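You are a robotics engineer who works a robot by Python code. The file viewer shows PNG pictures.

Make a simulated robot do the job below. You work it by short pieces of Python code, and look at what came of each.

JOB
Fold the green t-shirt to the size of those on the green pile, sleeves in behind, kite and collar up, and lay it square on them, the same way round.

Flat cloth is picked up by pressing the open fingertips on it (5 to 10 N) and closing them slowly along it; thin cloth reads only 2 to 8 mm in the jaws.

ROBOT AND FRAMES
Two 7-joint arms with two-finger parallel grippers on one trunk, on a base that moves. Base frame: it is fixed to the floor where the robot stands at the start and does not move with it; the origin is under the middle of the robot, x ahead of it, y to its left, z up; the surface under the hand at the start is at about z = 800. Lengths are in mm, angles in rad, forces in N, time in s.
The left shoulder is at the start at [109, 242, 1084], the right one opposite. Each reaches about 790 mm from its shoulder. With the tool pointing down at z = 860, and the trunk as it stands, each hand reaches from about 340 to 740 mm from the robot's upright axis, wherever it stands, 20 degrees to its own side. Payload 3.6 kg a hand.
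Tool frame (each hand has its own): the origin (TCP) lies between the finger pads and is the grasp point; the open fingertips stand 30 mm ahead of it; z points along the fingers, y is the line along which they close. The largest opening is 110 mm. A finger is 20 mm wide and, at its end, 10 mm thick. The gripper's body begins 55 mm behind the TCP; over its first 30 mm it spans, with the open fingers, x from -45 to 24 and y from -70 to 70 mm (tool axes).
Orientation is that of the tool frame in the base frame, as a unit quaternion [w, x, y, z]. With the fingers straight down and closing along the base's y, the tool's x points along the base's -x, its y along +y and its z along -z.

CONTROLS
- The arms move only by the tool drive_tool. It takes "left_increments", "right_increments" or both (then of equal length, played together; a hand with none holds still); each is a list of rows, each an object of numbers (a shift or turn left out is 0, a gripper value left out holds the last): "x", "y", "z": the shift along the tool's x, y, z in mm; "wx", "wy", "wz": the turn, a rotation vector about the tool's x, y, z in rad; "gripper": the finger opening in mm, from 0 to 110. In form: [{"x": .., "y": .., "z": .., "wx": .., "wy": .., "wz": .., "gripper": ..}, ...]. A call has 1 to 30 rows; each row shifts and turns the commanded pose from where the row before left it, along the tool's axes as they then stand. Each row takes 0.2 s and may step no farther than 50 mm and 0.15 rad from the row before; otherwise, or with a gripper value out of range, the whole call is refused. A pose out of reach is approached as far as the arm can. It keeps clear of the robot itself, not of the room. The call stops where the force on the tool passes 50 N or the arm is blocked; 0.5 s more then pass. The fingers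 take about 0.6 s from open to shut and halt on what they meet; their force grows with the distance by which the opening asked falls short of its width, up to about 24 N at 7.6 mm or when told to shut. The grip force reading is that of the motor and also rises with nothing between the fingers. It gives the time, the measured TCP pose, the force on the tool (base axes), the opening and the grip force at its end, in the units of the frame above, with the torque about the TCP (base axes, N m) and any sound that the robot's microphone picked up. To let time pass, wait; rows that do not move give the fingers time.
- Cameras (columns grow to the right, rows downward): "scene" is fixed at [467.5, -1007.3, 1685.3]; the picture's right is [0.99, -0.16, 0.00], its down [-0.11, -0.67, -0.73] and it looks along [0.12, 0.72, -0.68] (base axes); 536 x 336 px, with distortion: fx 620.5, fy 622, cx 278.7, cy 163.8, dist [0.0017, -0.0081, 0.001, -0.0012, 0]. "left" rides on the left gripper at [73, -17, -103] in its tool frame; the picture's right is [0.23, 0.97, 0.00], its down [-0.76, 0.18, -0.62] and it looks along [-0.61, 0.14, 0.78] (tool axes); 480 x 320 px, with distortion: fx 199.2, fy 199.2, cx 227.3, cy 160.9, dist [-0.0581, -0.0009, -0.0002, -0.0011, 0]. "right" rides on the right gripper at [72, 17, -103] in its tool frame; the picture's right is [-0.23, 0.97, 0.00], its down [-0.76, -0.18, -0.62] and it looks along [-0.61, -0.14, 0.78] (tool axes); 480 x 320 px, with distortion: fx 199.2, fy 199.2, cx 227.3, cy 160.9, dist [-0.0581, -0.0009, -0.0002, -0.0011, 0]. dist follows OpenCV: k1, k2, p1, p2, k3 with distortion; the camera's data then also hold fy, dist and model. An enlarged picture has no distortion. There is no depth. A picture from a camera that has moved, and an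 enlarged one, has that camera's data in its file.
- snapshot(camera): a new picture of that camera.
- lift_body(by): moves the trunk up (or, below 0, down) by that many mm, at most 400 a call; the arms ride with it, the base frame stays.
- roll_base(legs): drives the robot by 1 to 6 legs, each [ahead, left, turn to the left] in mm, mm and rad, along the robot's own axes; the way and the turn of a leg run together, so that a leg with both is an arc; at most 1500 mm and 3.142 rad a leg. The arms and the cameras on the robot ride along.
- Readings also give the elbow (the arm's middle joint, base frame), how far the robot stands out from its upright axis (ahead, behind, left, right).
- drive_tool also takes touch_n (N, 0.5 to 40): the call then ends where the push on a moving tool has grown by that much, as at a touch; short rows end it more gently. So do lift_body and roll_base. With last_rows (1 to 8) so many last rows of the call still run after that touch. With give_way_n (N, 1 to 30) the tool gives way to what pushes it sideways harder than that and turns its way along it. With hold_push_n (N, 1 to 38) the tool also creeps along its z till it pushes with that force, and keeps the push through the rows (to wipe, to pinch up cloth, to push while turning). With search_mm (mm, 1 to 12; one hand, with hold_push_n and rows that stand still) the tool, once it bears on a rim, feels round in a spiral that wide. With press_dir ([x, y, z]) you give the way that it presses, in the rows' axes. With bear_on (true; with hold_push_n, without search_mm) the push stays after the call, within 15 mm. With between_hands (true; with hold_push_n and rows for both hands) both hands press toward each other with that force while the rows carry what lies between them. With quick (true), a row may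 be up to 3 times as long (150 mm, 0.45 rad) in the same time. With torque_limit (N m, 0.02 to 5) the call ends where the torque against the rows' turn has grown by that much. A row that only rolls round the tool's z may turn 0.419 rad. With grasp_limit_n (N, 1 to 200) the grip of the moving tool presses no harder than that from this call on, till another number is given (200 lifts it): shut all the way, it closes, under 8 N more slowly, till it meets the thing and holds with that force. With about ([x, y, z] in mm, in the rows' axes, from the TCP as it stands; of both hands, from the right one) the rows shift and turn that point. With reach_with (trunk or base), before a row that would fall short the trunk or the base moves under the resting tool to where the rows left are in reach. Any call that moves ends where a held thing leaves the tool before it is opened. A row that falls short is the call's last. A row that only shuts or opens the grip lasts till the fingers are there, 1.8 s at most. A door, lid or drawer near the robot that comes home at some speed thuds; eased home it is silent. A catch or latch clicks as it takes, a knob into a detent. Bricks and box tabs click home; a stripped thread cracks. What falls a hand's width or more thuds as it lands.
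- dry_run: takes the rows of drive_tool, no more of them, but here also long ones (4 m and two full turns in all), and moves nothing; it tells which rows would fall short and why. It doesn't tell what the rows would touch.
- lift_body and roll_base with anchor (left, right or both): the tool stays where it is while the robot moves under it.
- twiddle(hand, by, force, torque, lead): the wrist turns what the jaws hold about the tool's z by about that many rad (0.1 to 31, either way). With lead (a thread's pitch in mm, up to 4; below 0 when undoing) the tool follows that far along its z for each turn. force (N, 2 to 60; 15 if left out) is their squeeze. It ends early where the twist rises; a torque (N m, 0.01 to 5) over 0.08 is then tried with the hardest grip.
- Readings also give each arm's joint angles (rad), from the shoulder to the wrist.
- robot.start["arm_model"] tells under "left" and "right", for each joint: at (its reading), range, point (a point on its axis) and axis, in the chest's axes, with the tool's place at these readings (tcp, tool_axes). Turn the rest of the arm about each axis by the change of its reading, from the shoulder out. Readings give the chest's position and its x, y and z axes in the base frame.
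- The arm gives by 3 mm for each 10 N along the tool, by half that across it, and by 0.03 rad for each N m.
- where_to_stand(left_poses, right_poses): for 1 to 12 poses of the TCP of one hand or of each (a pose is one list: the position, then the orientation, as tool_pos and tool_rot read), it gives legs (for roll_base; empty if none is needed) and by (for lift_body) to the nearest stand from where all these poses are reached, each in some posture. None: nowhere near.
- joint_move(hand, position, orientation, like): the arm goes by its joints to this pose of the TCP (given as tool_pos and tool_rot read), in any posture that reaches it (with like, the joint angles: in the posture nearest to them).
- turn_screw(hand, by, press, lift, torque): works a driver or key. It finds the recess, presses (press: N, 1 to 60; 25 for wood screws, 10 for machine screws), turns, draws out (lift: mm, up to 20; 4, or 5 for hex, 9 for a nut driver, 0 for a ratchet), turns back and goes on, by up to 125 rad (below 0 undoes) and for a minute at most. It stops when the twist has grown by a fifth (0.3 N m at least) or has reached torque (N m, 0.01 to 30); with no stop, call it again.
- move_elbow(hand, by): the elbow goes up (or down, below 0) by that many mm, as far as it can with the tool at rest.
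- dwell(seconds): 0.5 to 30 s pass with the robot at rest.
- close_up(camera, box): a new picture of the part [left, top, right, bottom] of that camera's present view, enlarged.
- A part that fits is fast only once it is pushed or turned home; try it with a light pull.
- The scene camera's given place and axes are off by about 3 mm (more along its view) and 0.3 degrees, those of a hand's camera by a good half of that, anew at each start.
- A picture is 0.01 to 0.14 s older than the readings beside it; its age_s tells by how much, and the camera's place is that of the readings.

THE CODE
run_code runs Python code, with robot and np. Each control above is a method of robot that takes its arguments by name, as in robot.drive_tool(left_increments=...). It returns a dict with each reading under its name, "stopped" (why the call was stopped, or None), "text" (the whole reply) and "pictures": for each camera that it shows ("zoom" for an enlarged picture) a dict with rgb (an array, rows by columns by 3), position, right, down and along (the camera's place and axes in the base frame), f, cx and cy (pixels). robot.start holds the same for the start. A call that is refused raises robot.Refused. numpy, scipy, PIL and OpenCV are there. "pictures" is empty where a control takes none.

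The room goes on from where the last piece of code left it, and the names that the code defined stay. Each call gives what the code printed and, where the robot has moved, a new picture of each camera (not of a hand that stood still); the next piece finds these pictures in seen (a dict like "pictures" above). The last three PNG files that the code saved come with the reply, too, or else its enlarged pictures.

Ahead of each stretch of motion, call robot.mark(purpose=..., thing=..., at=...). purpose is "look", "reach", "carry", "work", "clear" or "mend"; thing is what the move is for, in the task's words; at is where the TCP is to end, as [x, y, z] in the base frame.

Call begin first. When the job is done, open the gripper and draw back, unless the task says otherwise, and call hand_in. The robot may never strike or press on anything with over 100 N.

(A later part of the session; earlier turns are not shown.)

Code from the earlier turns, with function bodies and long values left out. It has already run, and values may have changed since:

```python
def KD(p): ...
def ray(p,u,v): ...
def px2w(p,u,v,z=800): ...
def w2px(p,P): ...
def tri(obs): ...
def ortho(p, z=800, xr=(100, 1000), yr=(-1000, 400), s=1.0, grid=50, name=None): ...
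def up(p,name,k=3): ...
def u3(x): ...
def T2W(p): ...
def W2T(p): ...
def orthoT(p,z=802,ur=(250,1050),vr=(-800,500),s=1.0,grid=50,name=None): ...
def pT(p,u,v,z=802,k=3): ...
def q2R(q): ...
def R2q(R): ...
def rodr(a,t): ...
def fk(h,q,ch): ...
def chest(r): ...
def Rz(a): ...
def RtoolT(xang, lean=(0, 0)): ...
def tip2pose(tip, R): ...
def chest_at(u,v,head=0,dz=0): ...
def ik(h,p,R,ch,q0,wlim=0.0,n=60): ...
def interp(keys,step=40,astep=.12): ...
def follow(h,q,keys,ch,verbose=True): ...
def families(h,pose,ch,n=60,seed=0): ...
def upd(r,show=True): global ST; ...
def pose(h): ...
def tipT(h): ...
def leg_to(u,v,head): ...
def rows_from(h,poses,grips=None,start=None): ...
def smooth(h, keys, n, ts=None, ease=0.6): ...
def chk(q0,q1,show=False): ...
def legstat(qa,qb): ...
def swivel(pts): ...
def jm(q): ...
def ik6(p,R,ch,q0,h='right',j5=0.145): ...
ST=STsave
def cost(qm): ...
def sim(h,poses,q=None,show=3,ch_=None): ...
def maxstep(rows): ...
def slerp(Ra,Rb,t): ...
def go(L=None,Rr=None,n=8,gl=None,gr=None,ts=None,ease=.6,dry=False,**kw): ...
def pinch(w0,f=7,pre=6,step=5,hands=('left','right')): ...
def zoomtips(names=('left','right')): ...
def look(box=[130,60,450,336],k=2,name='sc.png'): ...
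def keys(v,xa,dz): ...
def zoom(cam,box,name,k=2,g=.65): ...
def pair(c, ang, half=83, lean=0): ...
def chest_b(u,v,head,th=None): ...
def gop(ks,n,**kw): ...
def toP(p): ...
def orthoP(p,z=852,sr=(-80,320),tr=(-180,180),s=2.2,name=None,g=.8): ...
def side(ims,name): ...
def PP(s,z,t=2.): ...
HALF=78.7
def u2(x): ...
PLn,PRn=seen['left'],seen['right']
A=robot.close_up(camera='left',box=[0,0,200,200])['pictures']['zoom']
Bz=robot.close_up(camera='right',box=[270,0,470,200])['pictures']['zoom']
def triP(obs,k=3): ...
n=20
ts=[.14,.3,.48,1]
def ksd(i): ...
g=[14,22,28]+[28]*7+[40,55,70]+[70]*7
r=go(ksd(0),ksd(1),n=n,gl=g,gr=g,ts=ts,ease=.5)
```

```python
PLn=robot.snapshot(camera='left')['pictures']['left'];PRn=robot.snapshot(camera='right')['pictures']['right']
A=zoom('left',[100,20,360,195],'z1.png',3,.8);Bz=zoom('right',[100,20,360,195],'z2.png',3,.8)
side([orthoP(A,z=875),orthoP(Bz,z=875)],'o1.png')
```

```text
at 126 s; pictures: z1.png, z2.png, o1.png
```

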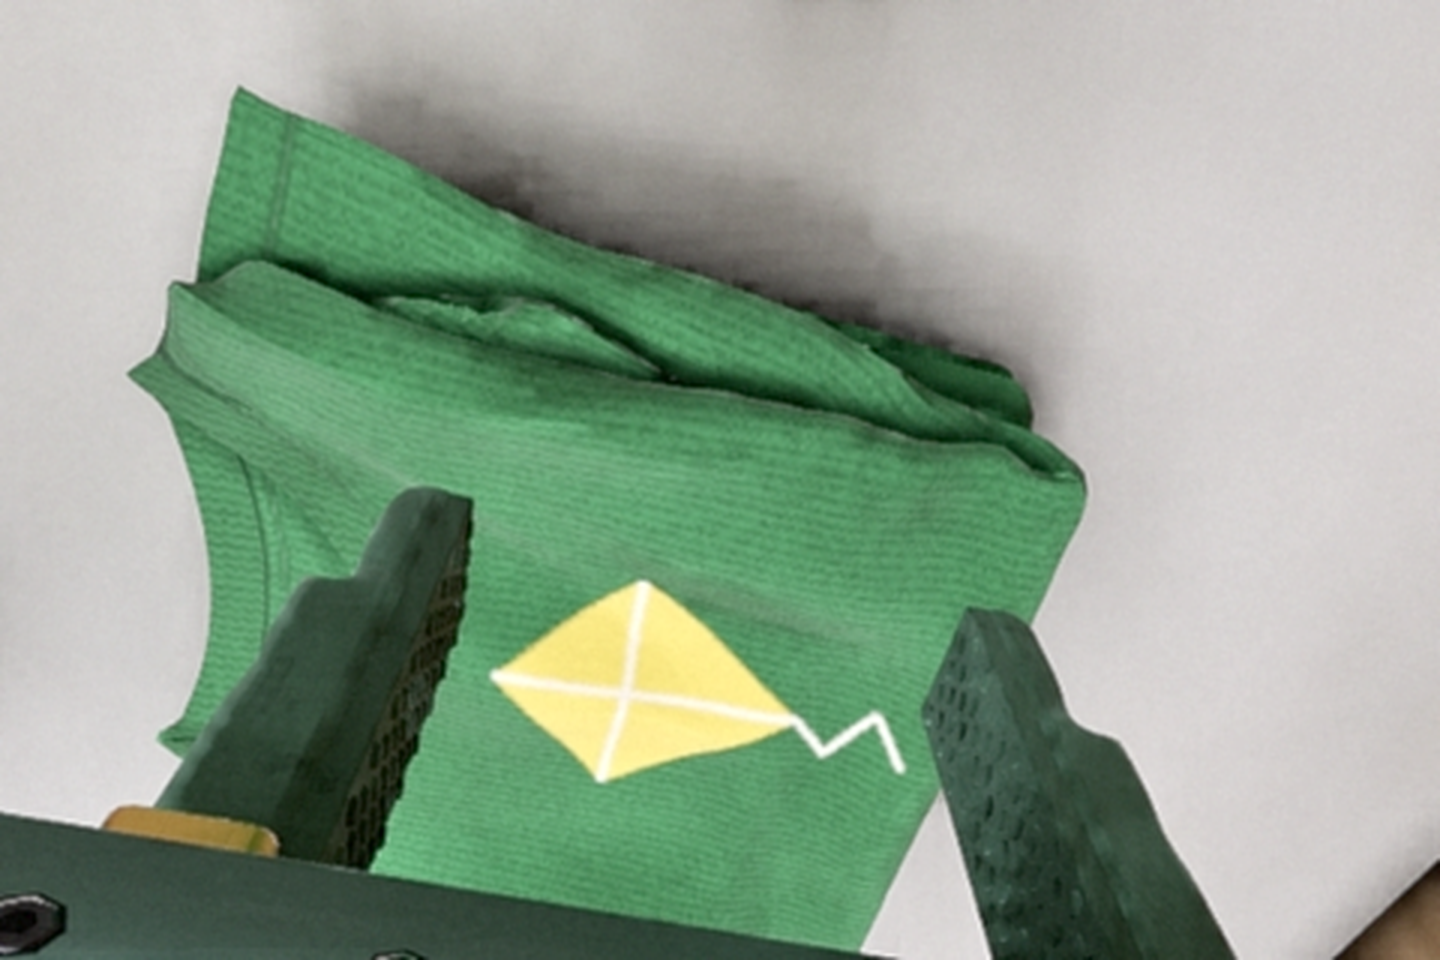

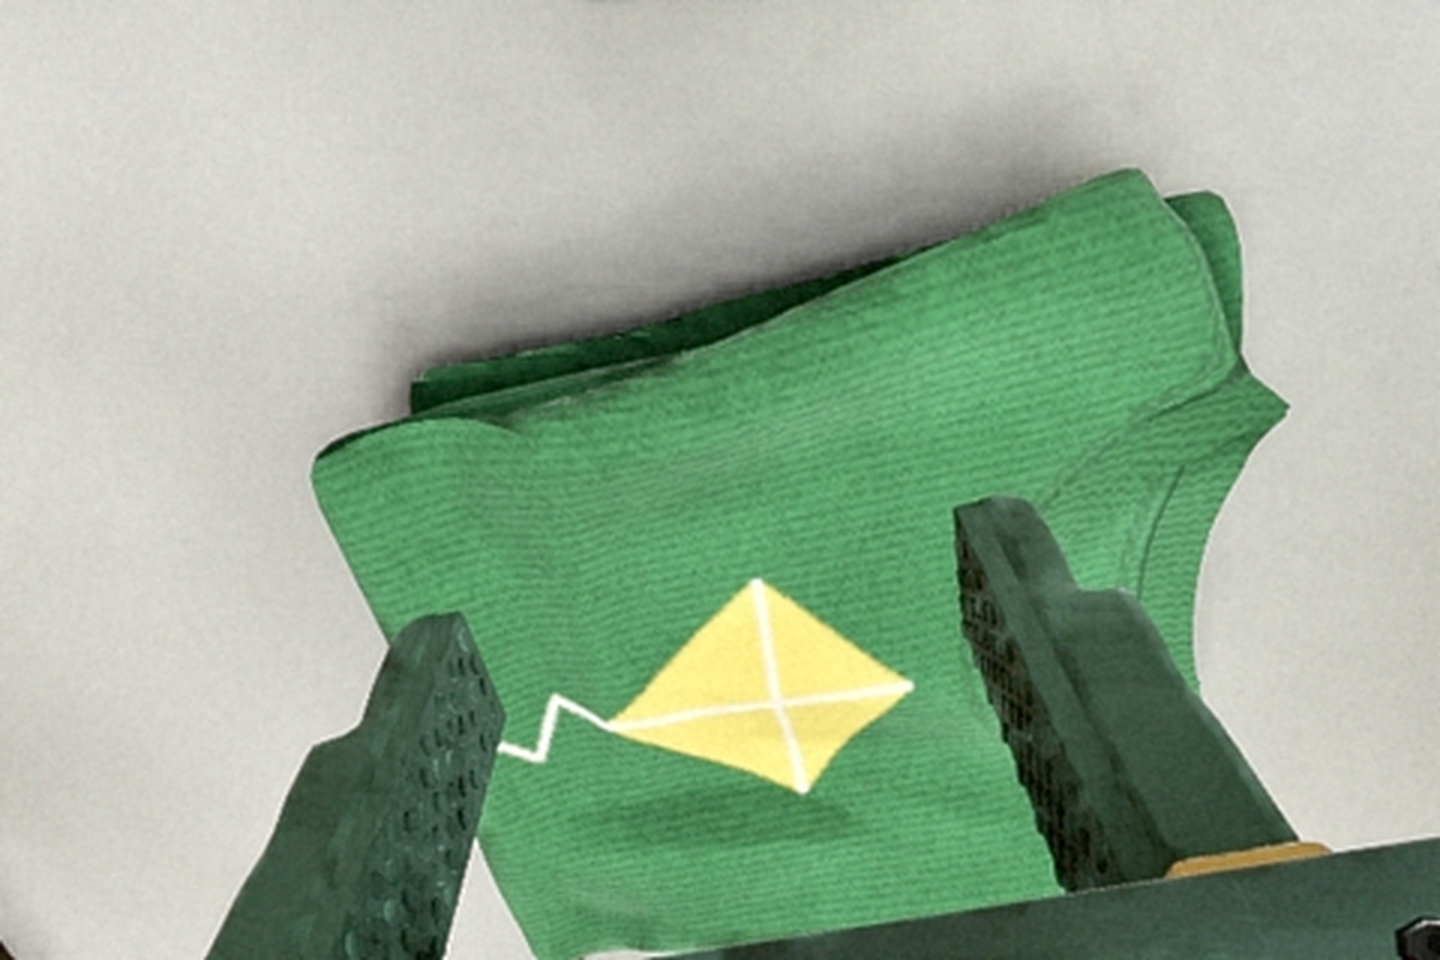

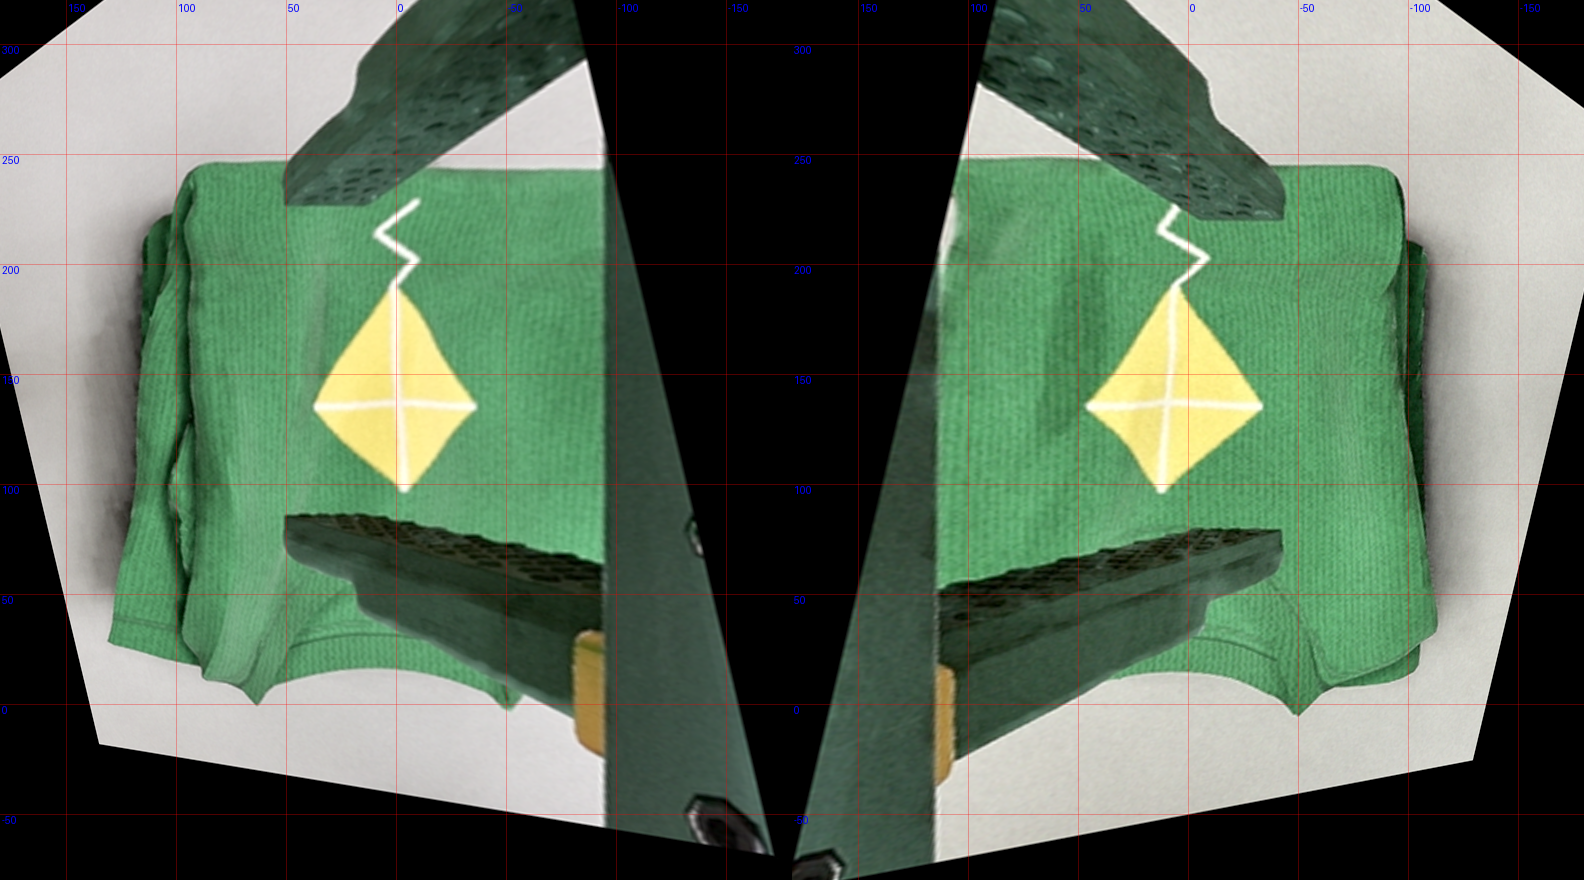

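```python
C1=zoom('left',[115,25,195,78],'z1.png',3,.7);C2=zoom('left',[180,45,300,125],'z2.png',3,.7);C3=zoom('right',[270,35,350,105],'z3.png',3,.7)
print(toP(W2T(C1['position'])),toP(W2T(C3['position'])))
```

```text
[ 119.3  171.8 1137.7] [ 118.  -170.5 1136.5]
at 126 s; pictures: z1.png, z2.png, z3.png
```

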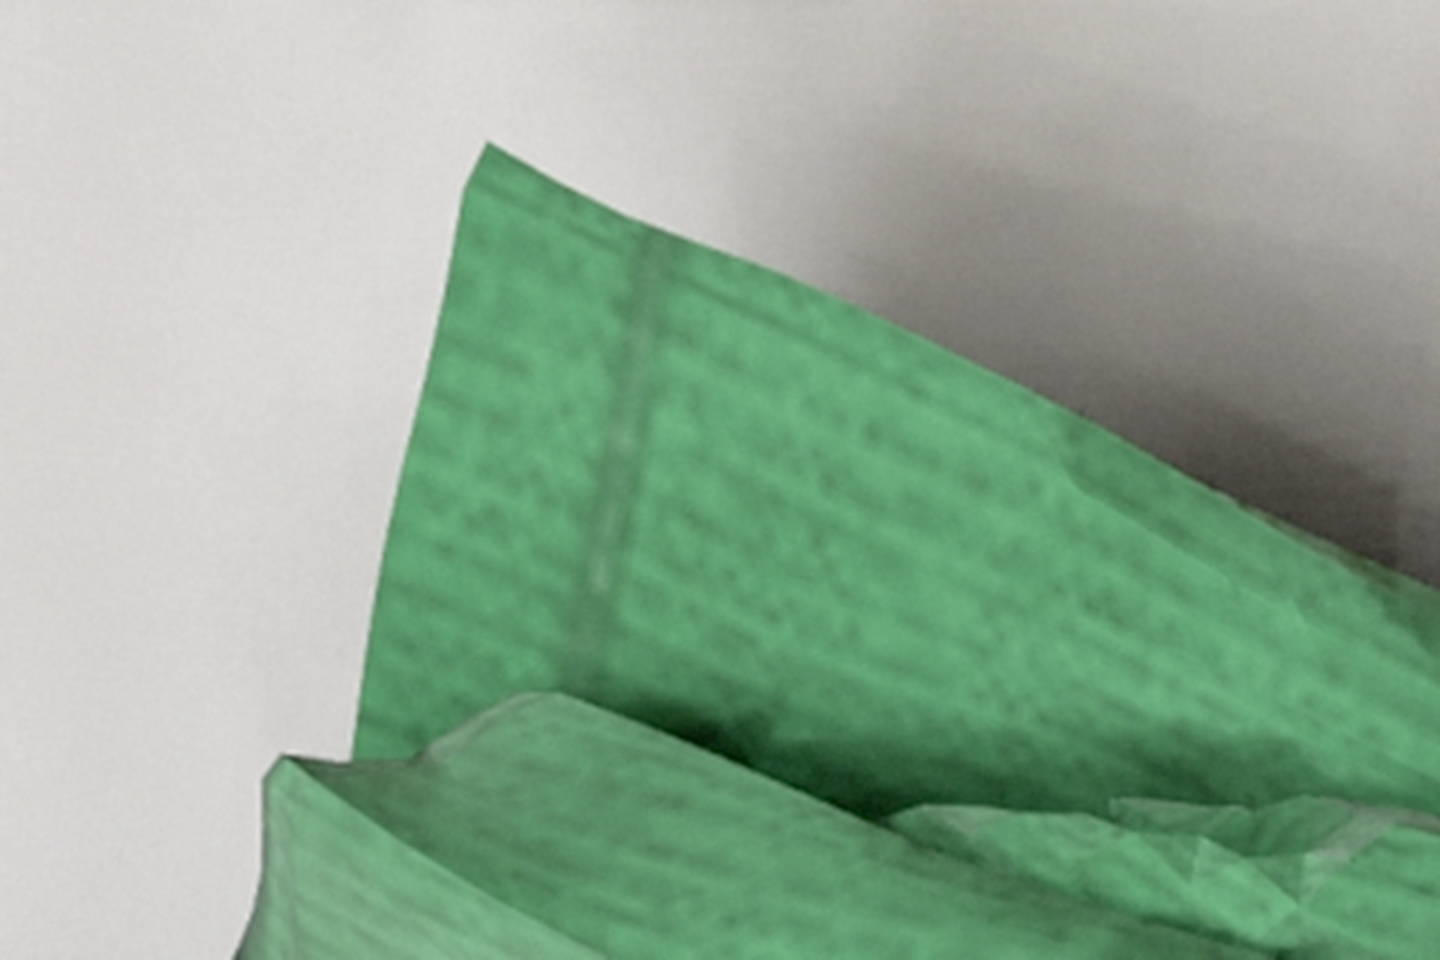

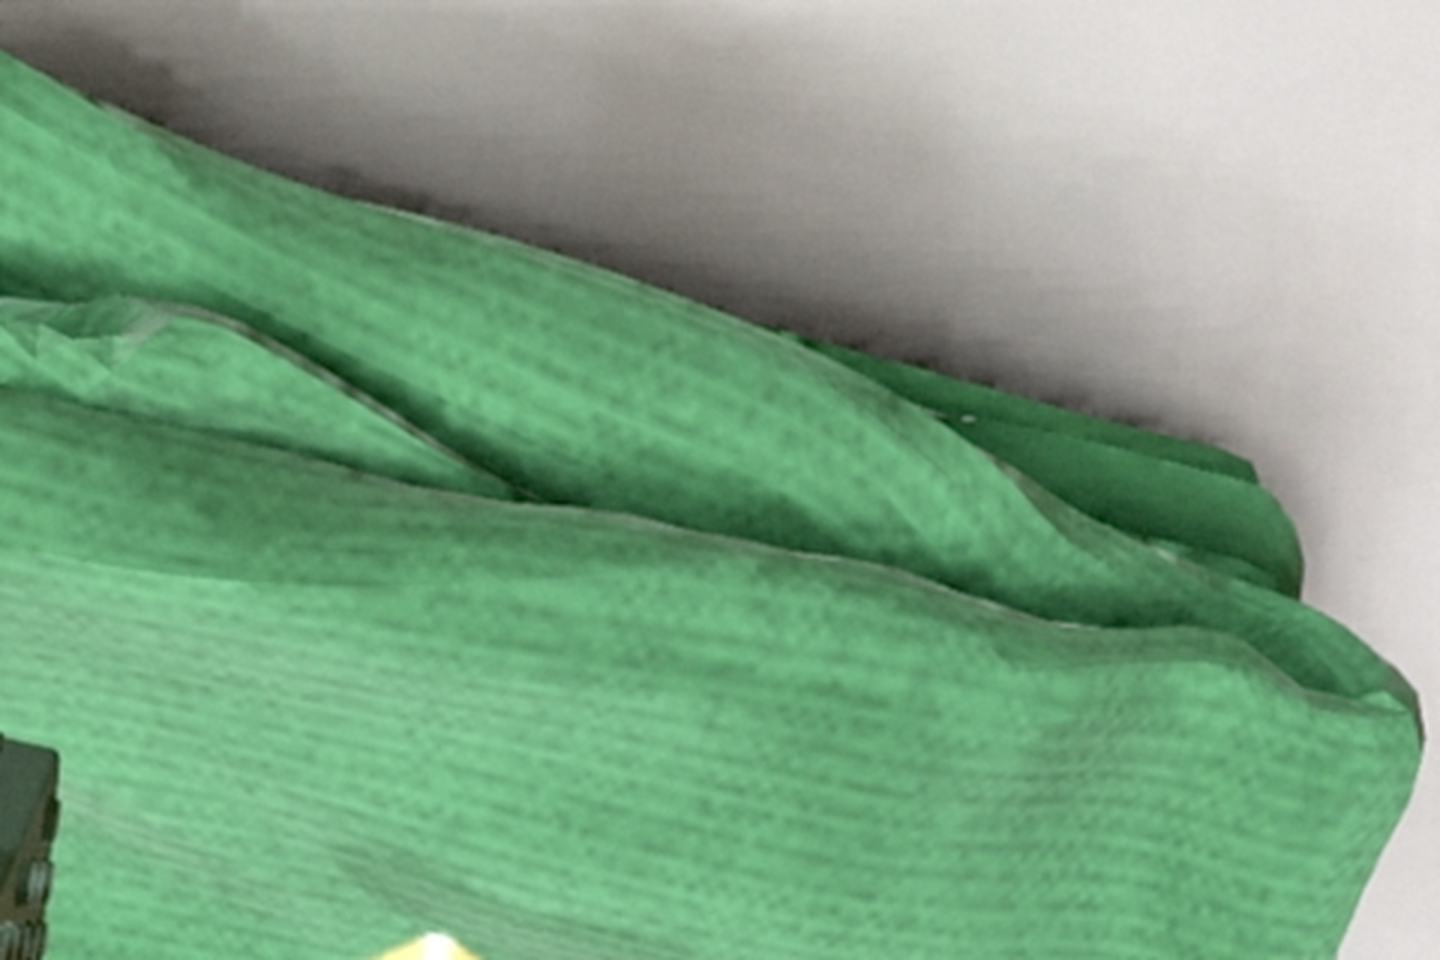

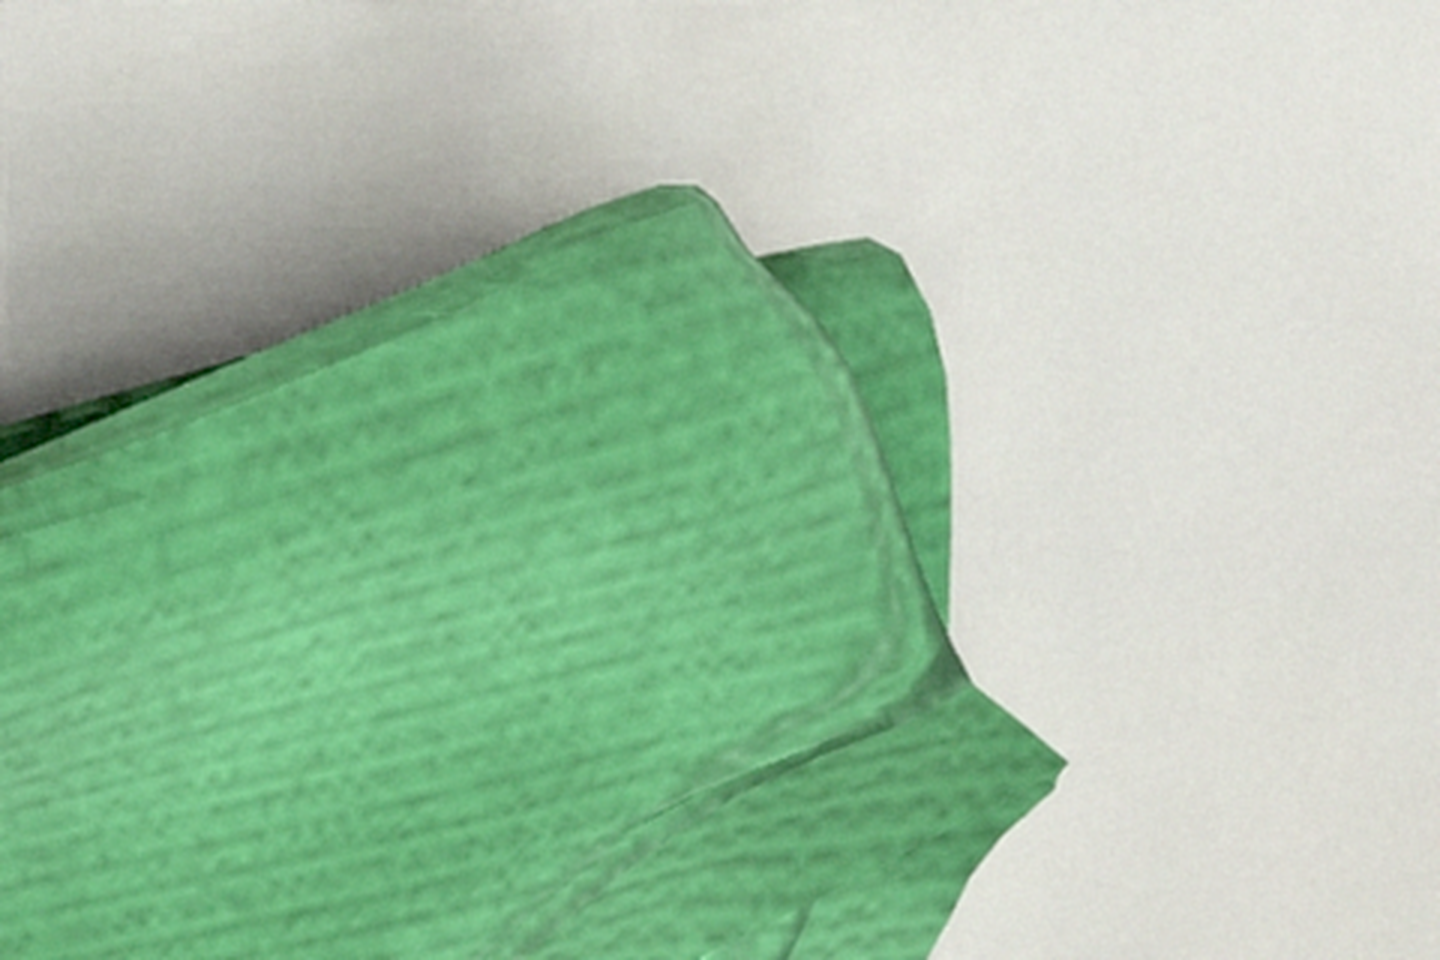

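```python
robot.mark(purpose='mend',thing='green t-shirt, square its edges on the pile',at=T2W(PP(62,883,113)).round().tolist())
RL=RtoolT(95.8);RR=RtoolT(-84.2)
r=go([(PP(75,930,150),RL),(PP(62,853,150),RL)],[(PP(75,930,-130),RR),(PP(62,854,-131),RR)],n=13,gl=45,gr=45)
zoom('left',[130,30,330,165],'z1.png',2,.7);zoom('right',[130,30,330,165],'z2.png',2,.7)
print([toP(tipT(h)) for h in('left','right')])
```

```text
t 128.9 stopped None
  left tip [ 546.2 -333.3  852.9] zdir [ 0. -0. -1.] xdir [-0.1  1.  -0. ] F [-0.5  0.5  0.3] w 45.2 gf 0.2 q [ 2.01  0.74 -1.63  2.12  2.27 -1.87  0.4 ]
  right tip [ 574.4 -612.2  854.2] zdir [ 0.  0. -1.] xdir [ 0.11 -0.99 -0.  ] F [-0.   0.1  0.6] w 44.5 gf 0.1 q [ 1.81  0.65 -1.4   2.09  2.32 -2.11  0.58]
[array([ 62.2, 149.6, 852.9]), array([  62. , -130.6,  854.2])]
at 129 s; pictures: scene, right, left, z1.png, z2.png
```

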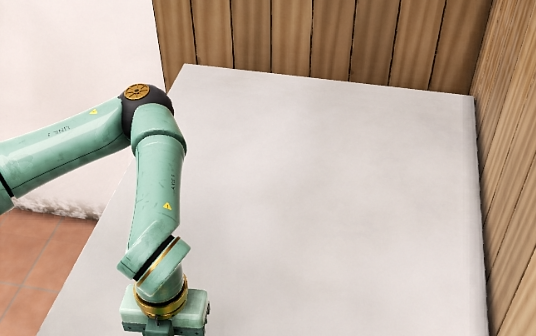

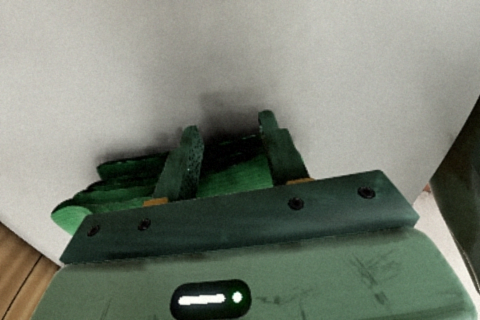

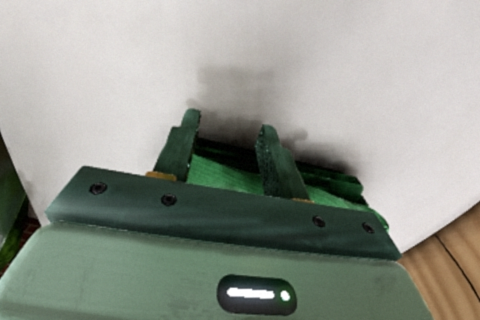

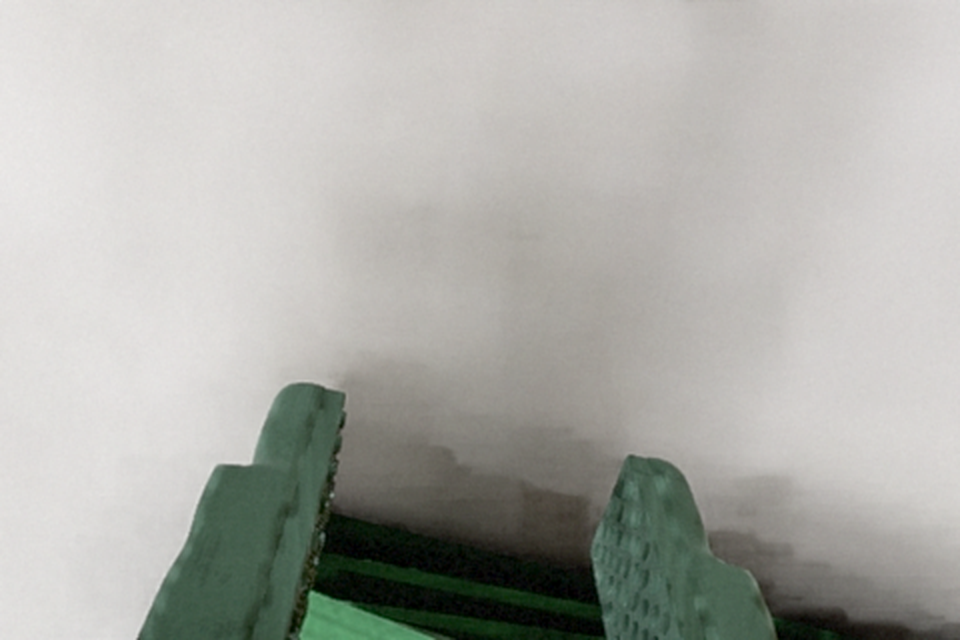

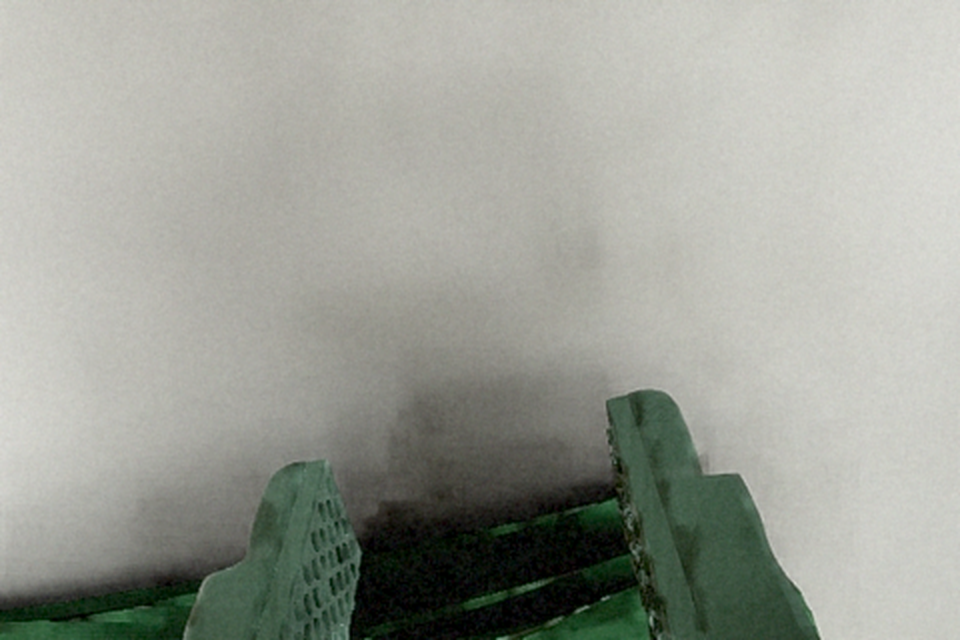

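```python
robot.mark(purpose='mend',thing='green t-shirt, square its edges on the pile',at=T2W(PP(62,886,110)).round().tolist())
r=go([(PP(62,856,110),RL)],[(PP(62,856,-108),RR)],n=10,ease=.2,touch_n=3)
print([toP(tipT(h)) for h in('left','right')])
zoom('left',[150,70,330,190],'z1.png',2,.6);zoom('right',[130,70,310,190],'z2.png',2,.6)
```

```text
t 131.4 stopped stopped in row 10 (right hand): the force on the tool changed by as much as was asked; the commanded pose now lies on the row's line, as far along as the tool got
  left tip [ 549.9 -367.2  855.9] zdir [ 0.  0. -1.] xdir [-0.11  0.99  0.  ] F [0.  0.4 0.5] w 45.2 gf 0.1 q [ 2.02  0.62 -1.64  2.07  2.28 -1.85  0.47]
  right tip [ 572.5 -593.1  856.7] zdir [ 0.  0. -1.] xdir [ 0.1 -1.  -0. ] F [ 0.2 -0.6  0.1] w 44.5 gf 0.1 q [ 1.83  0.59 -1.42  2.06  2.32 -2.1   0.62]
[array([ 62.4, 115.6, 855.9]), array([  62.1, -111.4,  856.7])]
at 131 s; pictures: scene, right, left, z1.png, z2.png
```

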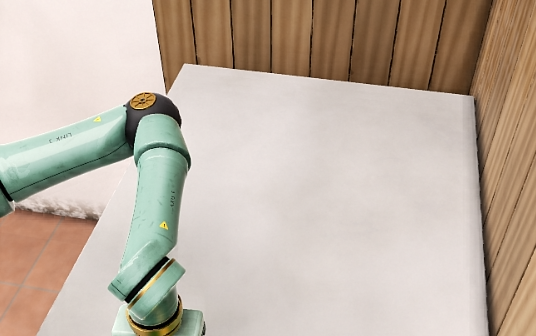

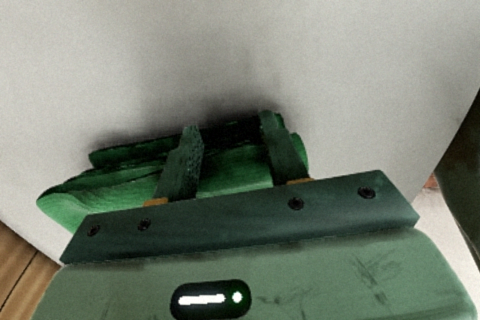

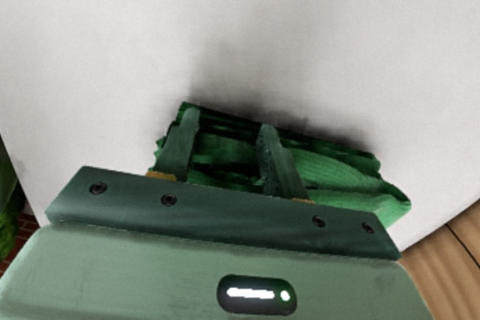

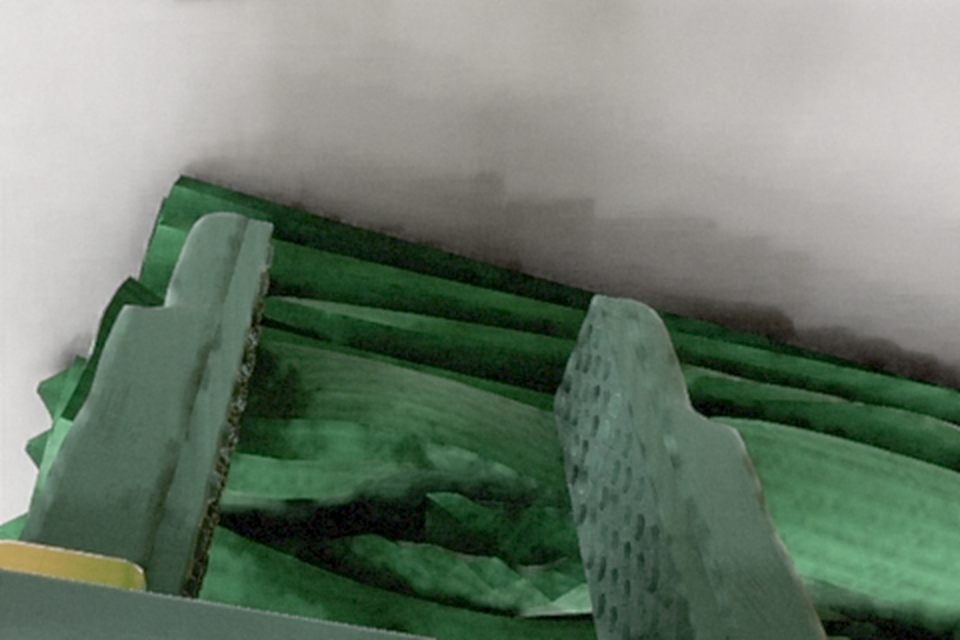

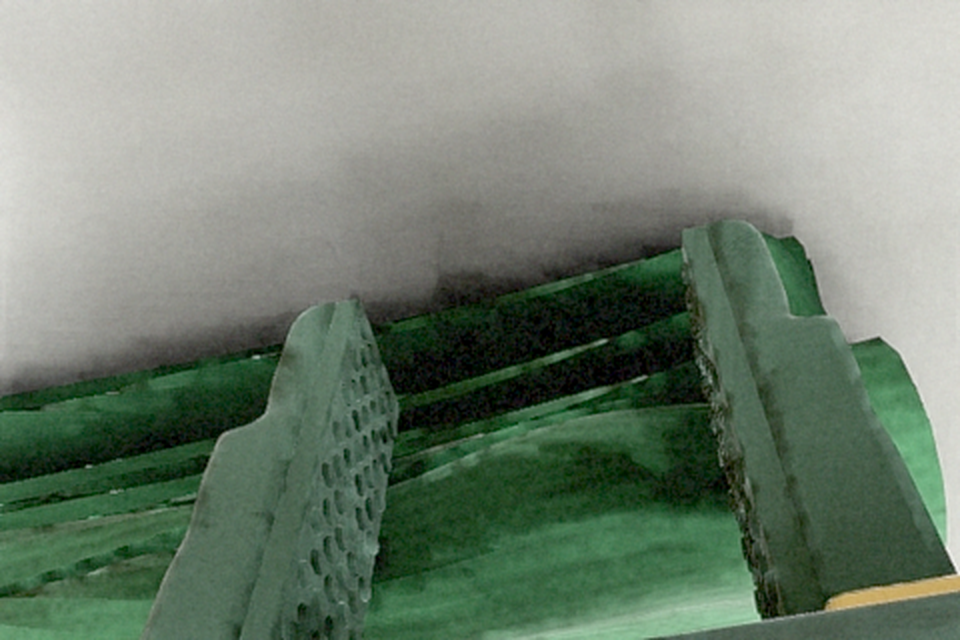

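```python
robot.mark(purpose='mend',thing='green t-shirt, tuck in the lower corner',at=T2W(PP(62,902,95)).round().tolist())
r=go([(PP(62,866,107),RL),(PP(62,872,95),RL)],None,n=8,ease=.2,touch_n=3)
print([toP(tipT(h)) for h in('left','right')])
zoom('left',[130,70,370,215],'z1.png',2,.6);zoom('right',[130,70,330,200],'z2.png',2,.6)
```

```text
t 133.5 stopped None
  left tip [ 551.1 -388.3  872.3] zdir [ 0.  0. -1.] xdir [-0.1  1.   0. ] F [-0.2  0.5  0.5] w 45.1 gf 0.1 q [ 2.07  0.55 -1.63  2.04  2.33 -1.86  0.49]
  right tip [ 572.6 -593.2  856.7] zdir [ 0.  0. -1.] xdir [ 0.1 -1.  -0. ] F [ 0.2 -0.3  0. ] w 44.5 gf 0.0 q [ 1.83  0.59 -1.42  2.06  2.32 -2.1   0.62]
[array([ 61.5,  94.5, 872.3]), array([  62.1, -111.5,  856.7])]
at 134 s; pictures: scene, left, z1.png, z2.png
```

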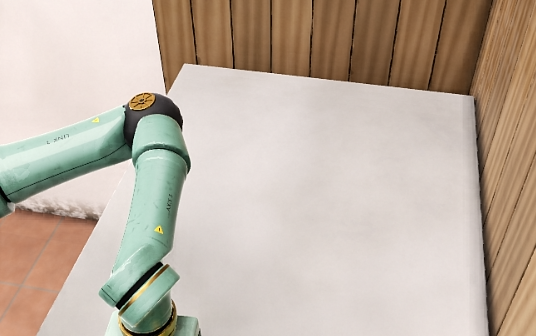

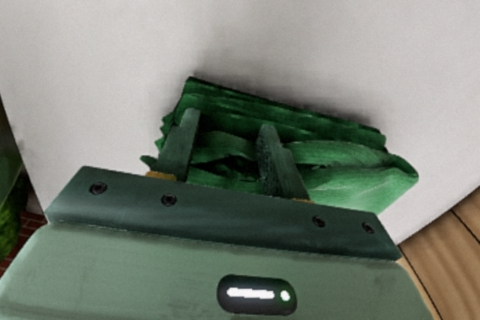

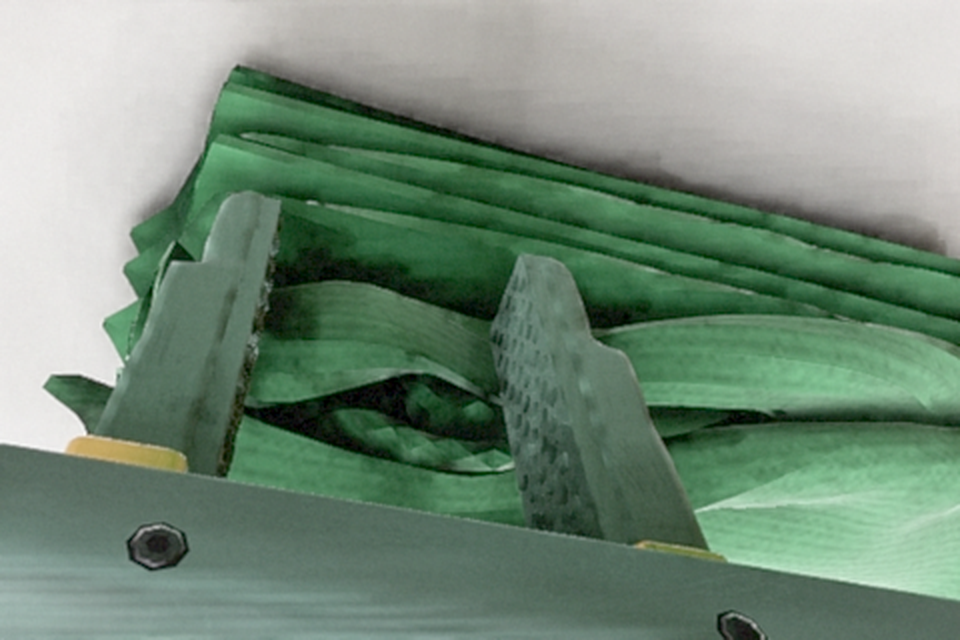

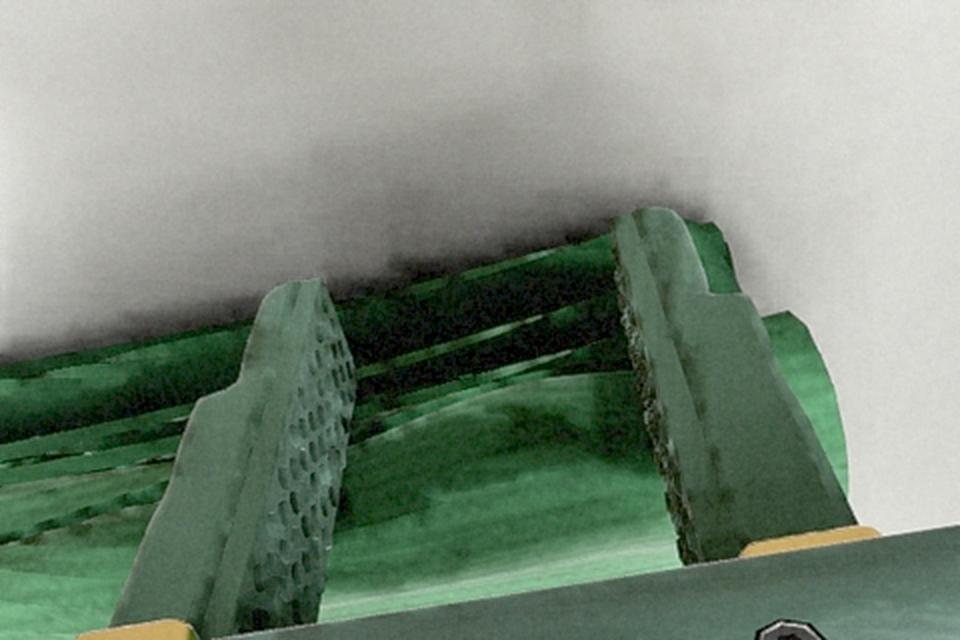

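```python
robot.mark(purpose='clear',thing='green t-shirt on the pile',at=T2W(PP(115,1040,95)).round().tolist())
n=18;g=[45]*9+[65,90,110]+[110]*6
r=go([(PP(62,877,122),RL),(PP(70,925,135),RL),(PP(115,1010,95),RL)],[(PP(62,860,-124),RR),(PP(70,925,-135),RR),(PP(115,1010,-97),RR)],n=n,gl=g,gr=g,ts=[.3,.58,1],ease=.5)
A=zoom('left',[100,20,360,195],'z1.png',3,.8);Bz=zoom('right',[100,20,360,195],'z2.png',3,.8)
side([orthoP(A,z=875),orthoP(Bz,z=875)],'o1.png')
```

```text
t 138.8 stopped None
  left tip [ 604.2 -381.7 1010.1] zdir [-0. -0. -1.] xdir [-0.11  0.99 -0.  ] F [0.  0.2 0.4] w 109.8 gf 0.0 q [ 2.36  0.46 -1.62  1.64  2.74 -2.11  0.37]
  right tip [ 624.6 -573.7 1009.1] zdir [-0.01  0.   -1.  ] xdir [ 0.11 -0.99 -0.  ] F [0.1 0.  0.1] w 109.6 gf 0.0 q [ 2.22  0.44 -1.43  1.63  2.76 -2.31  0.52]
at 139 s; pictures: scene, right, left, z1.png, z2.png, o1.png
```

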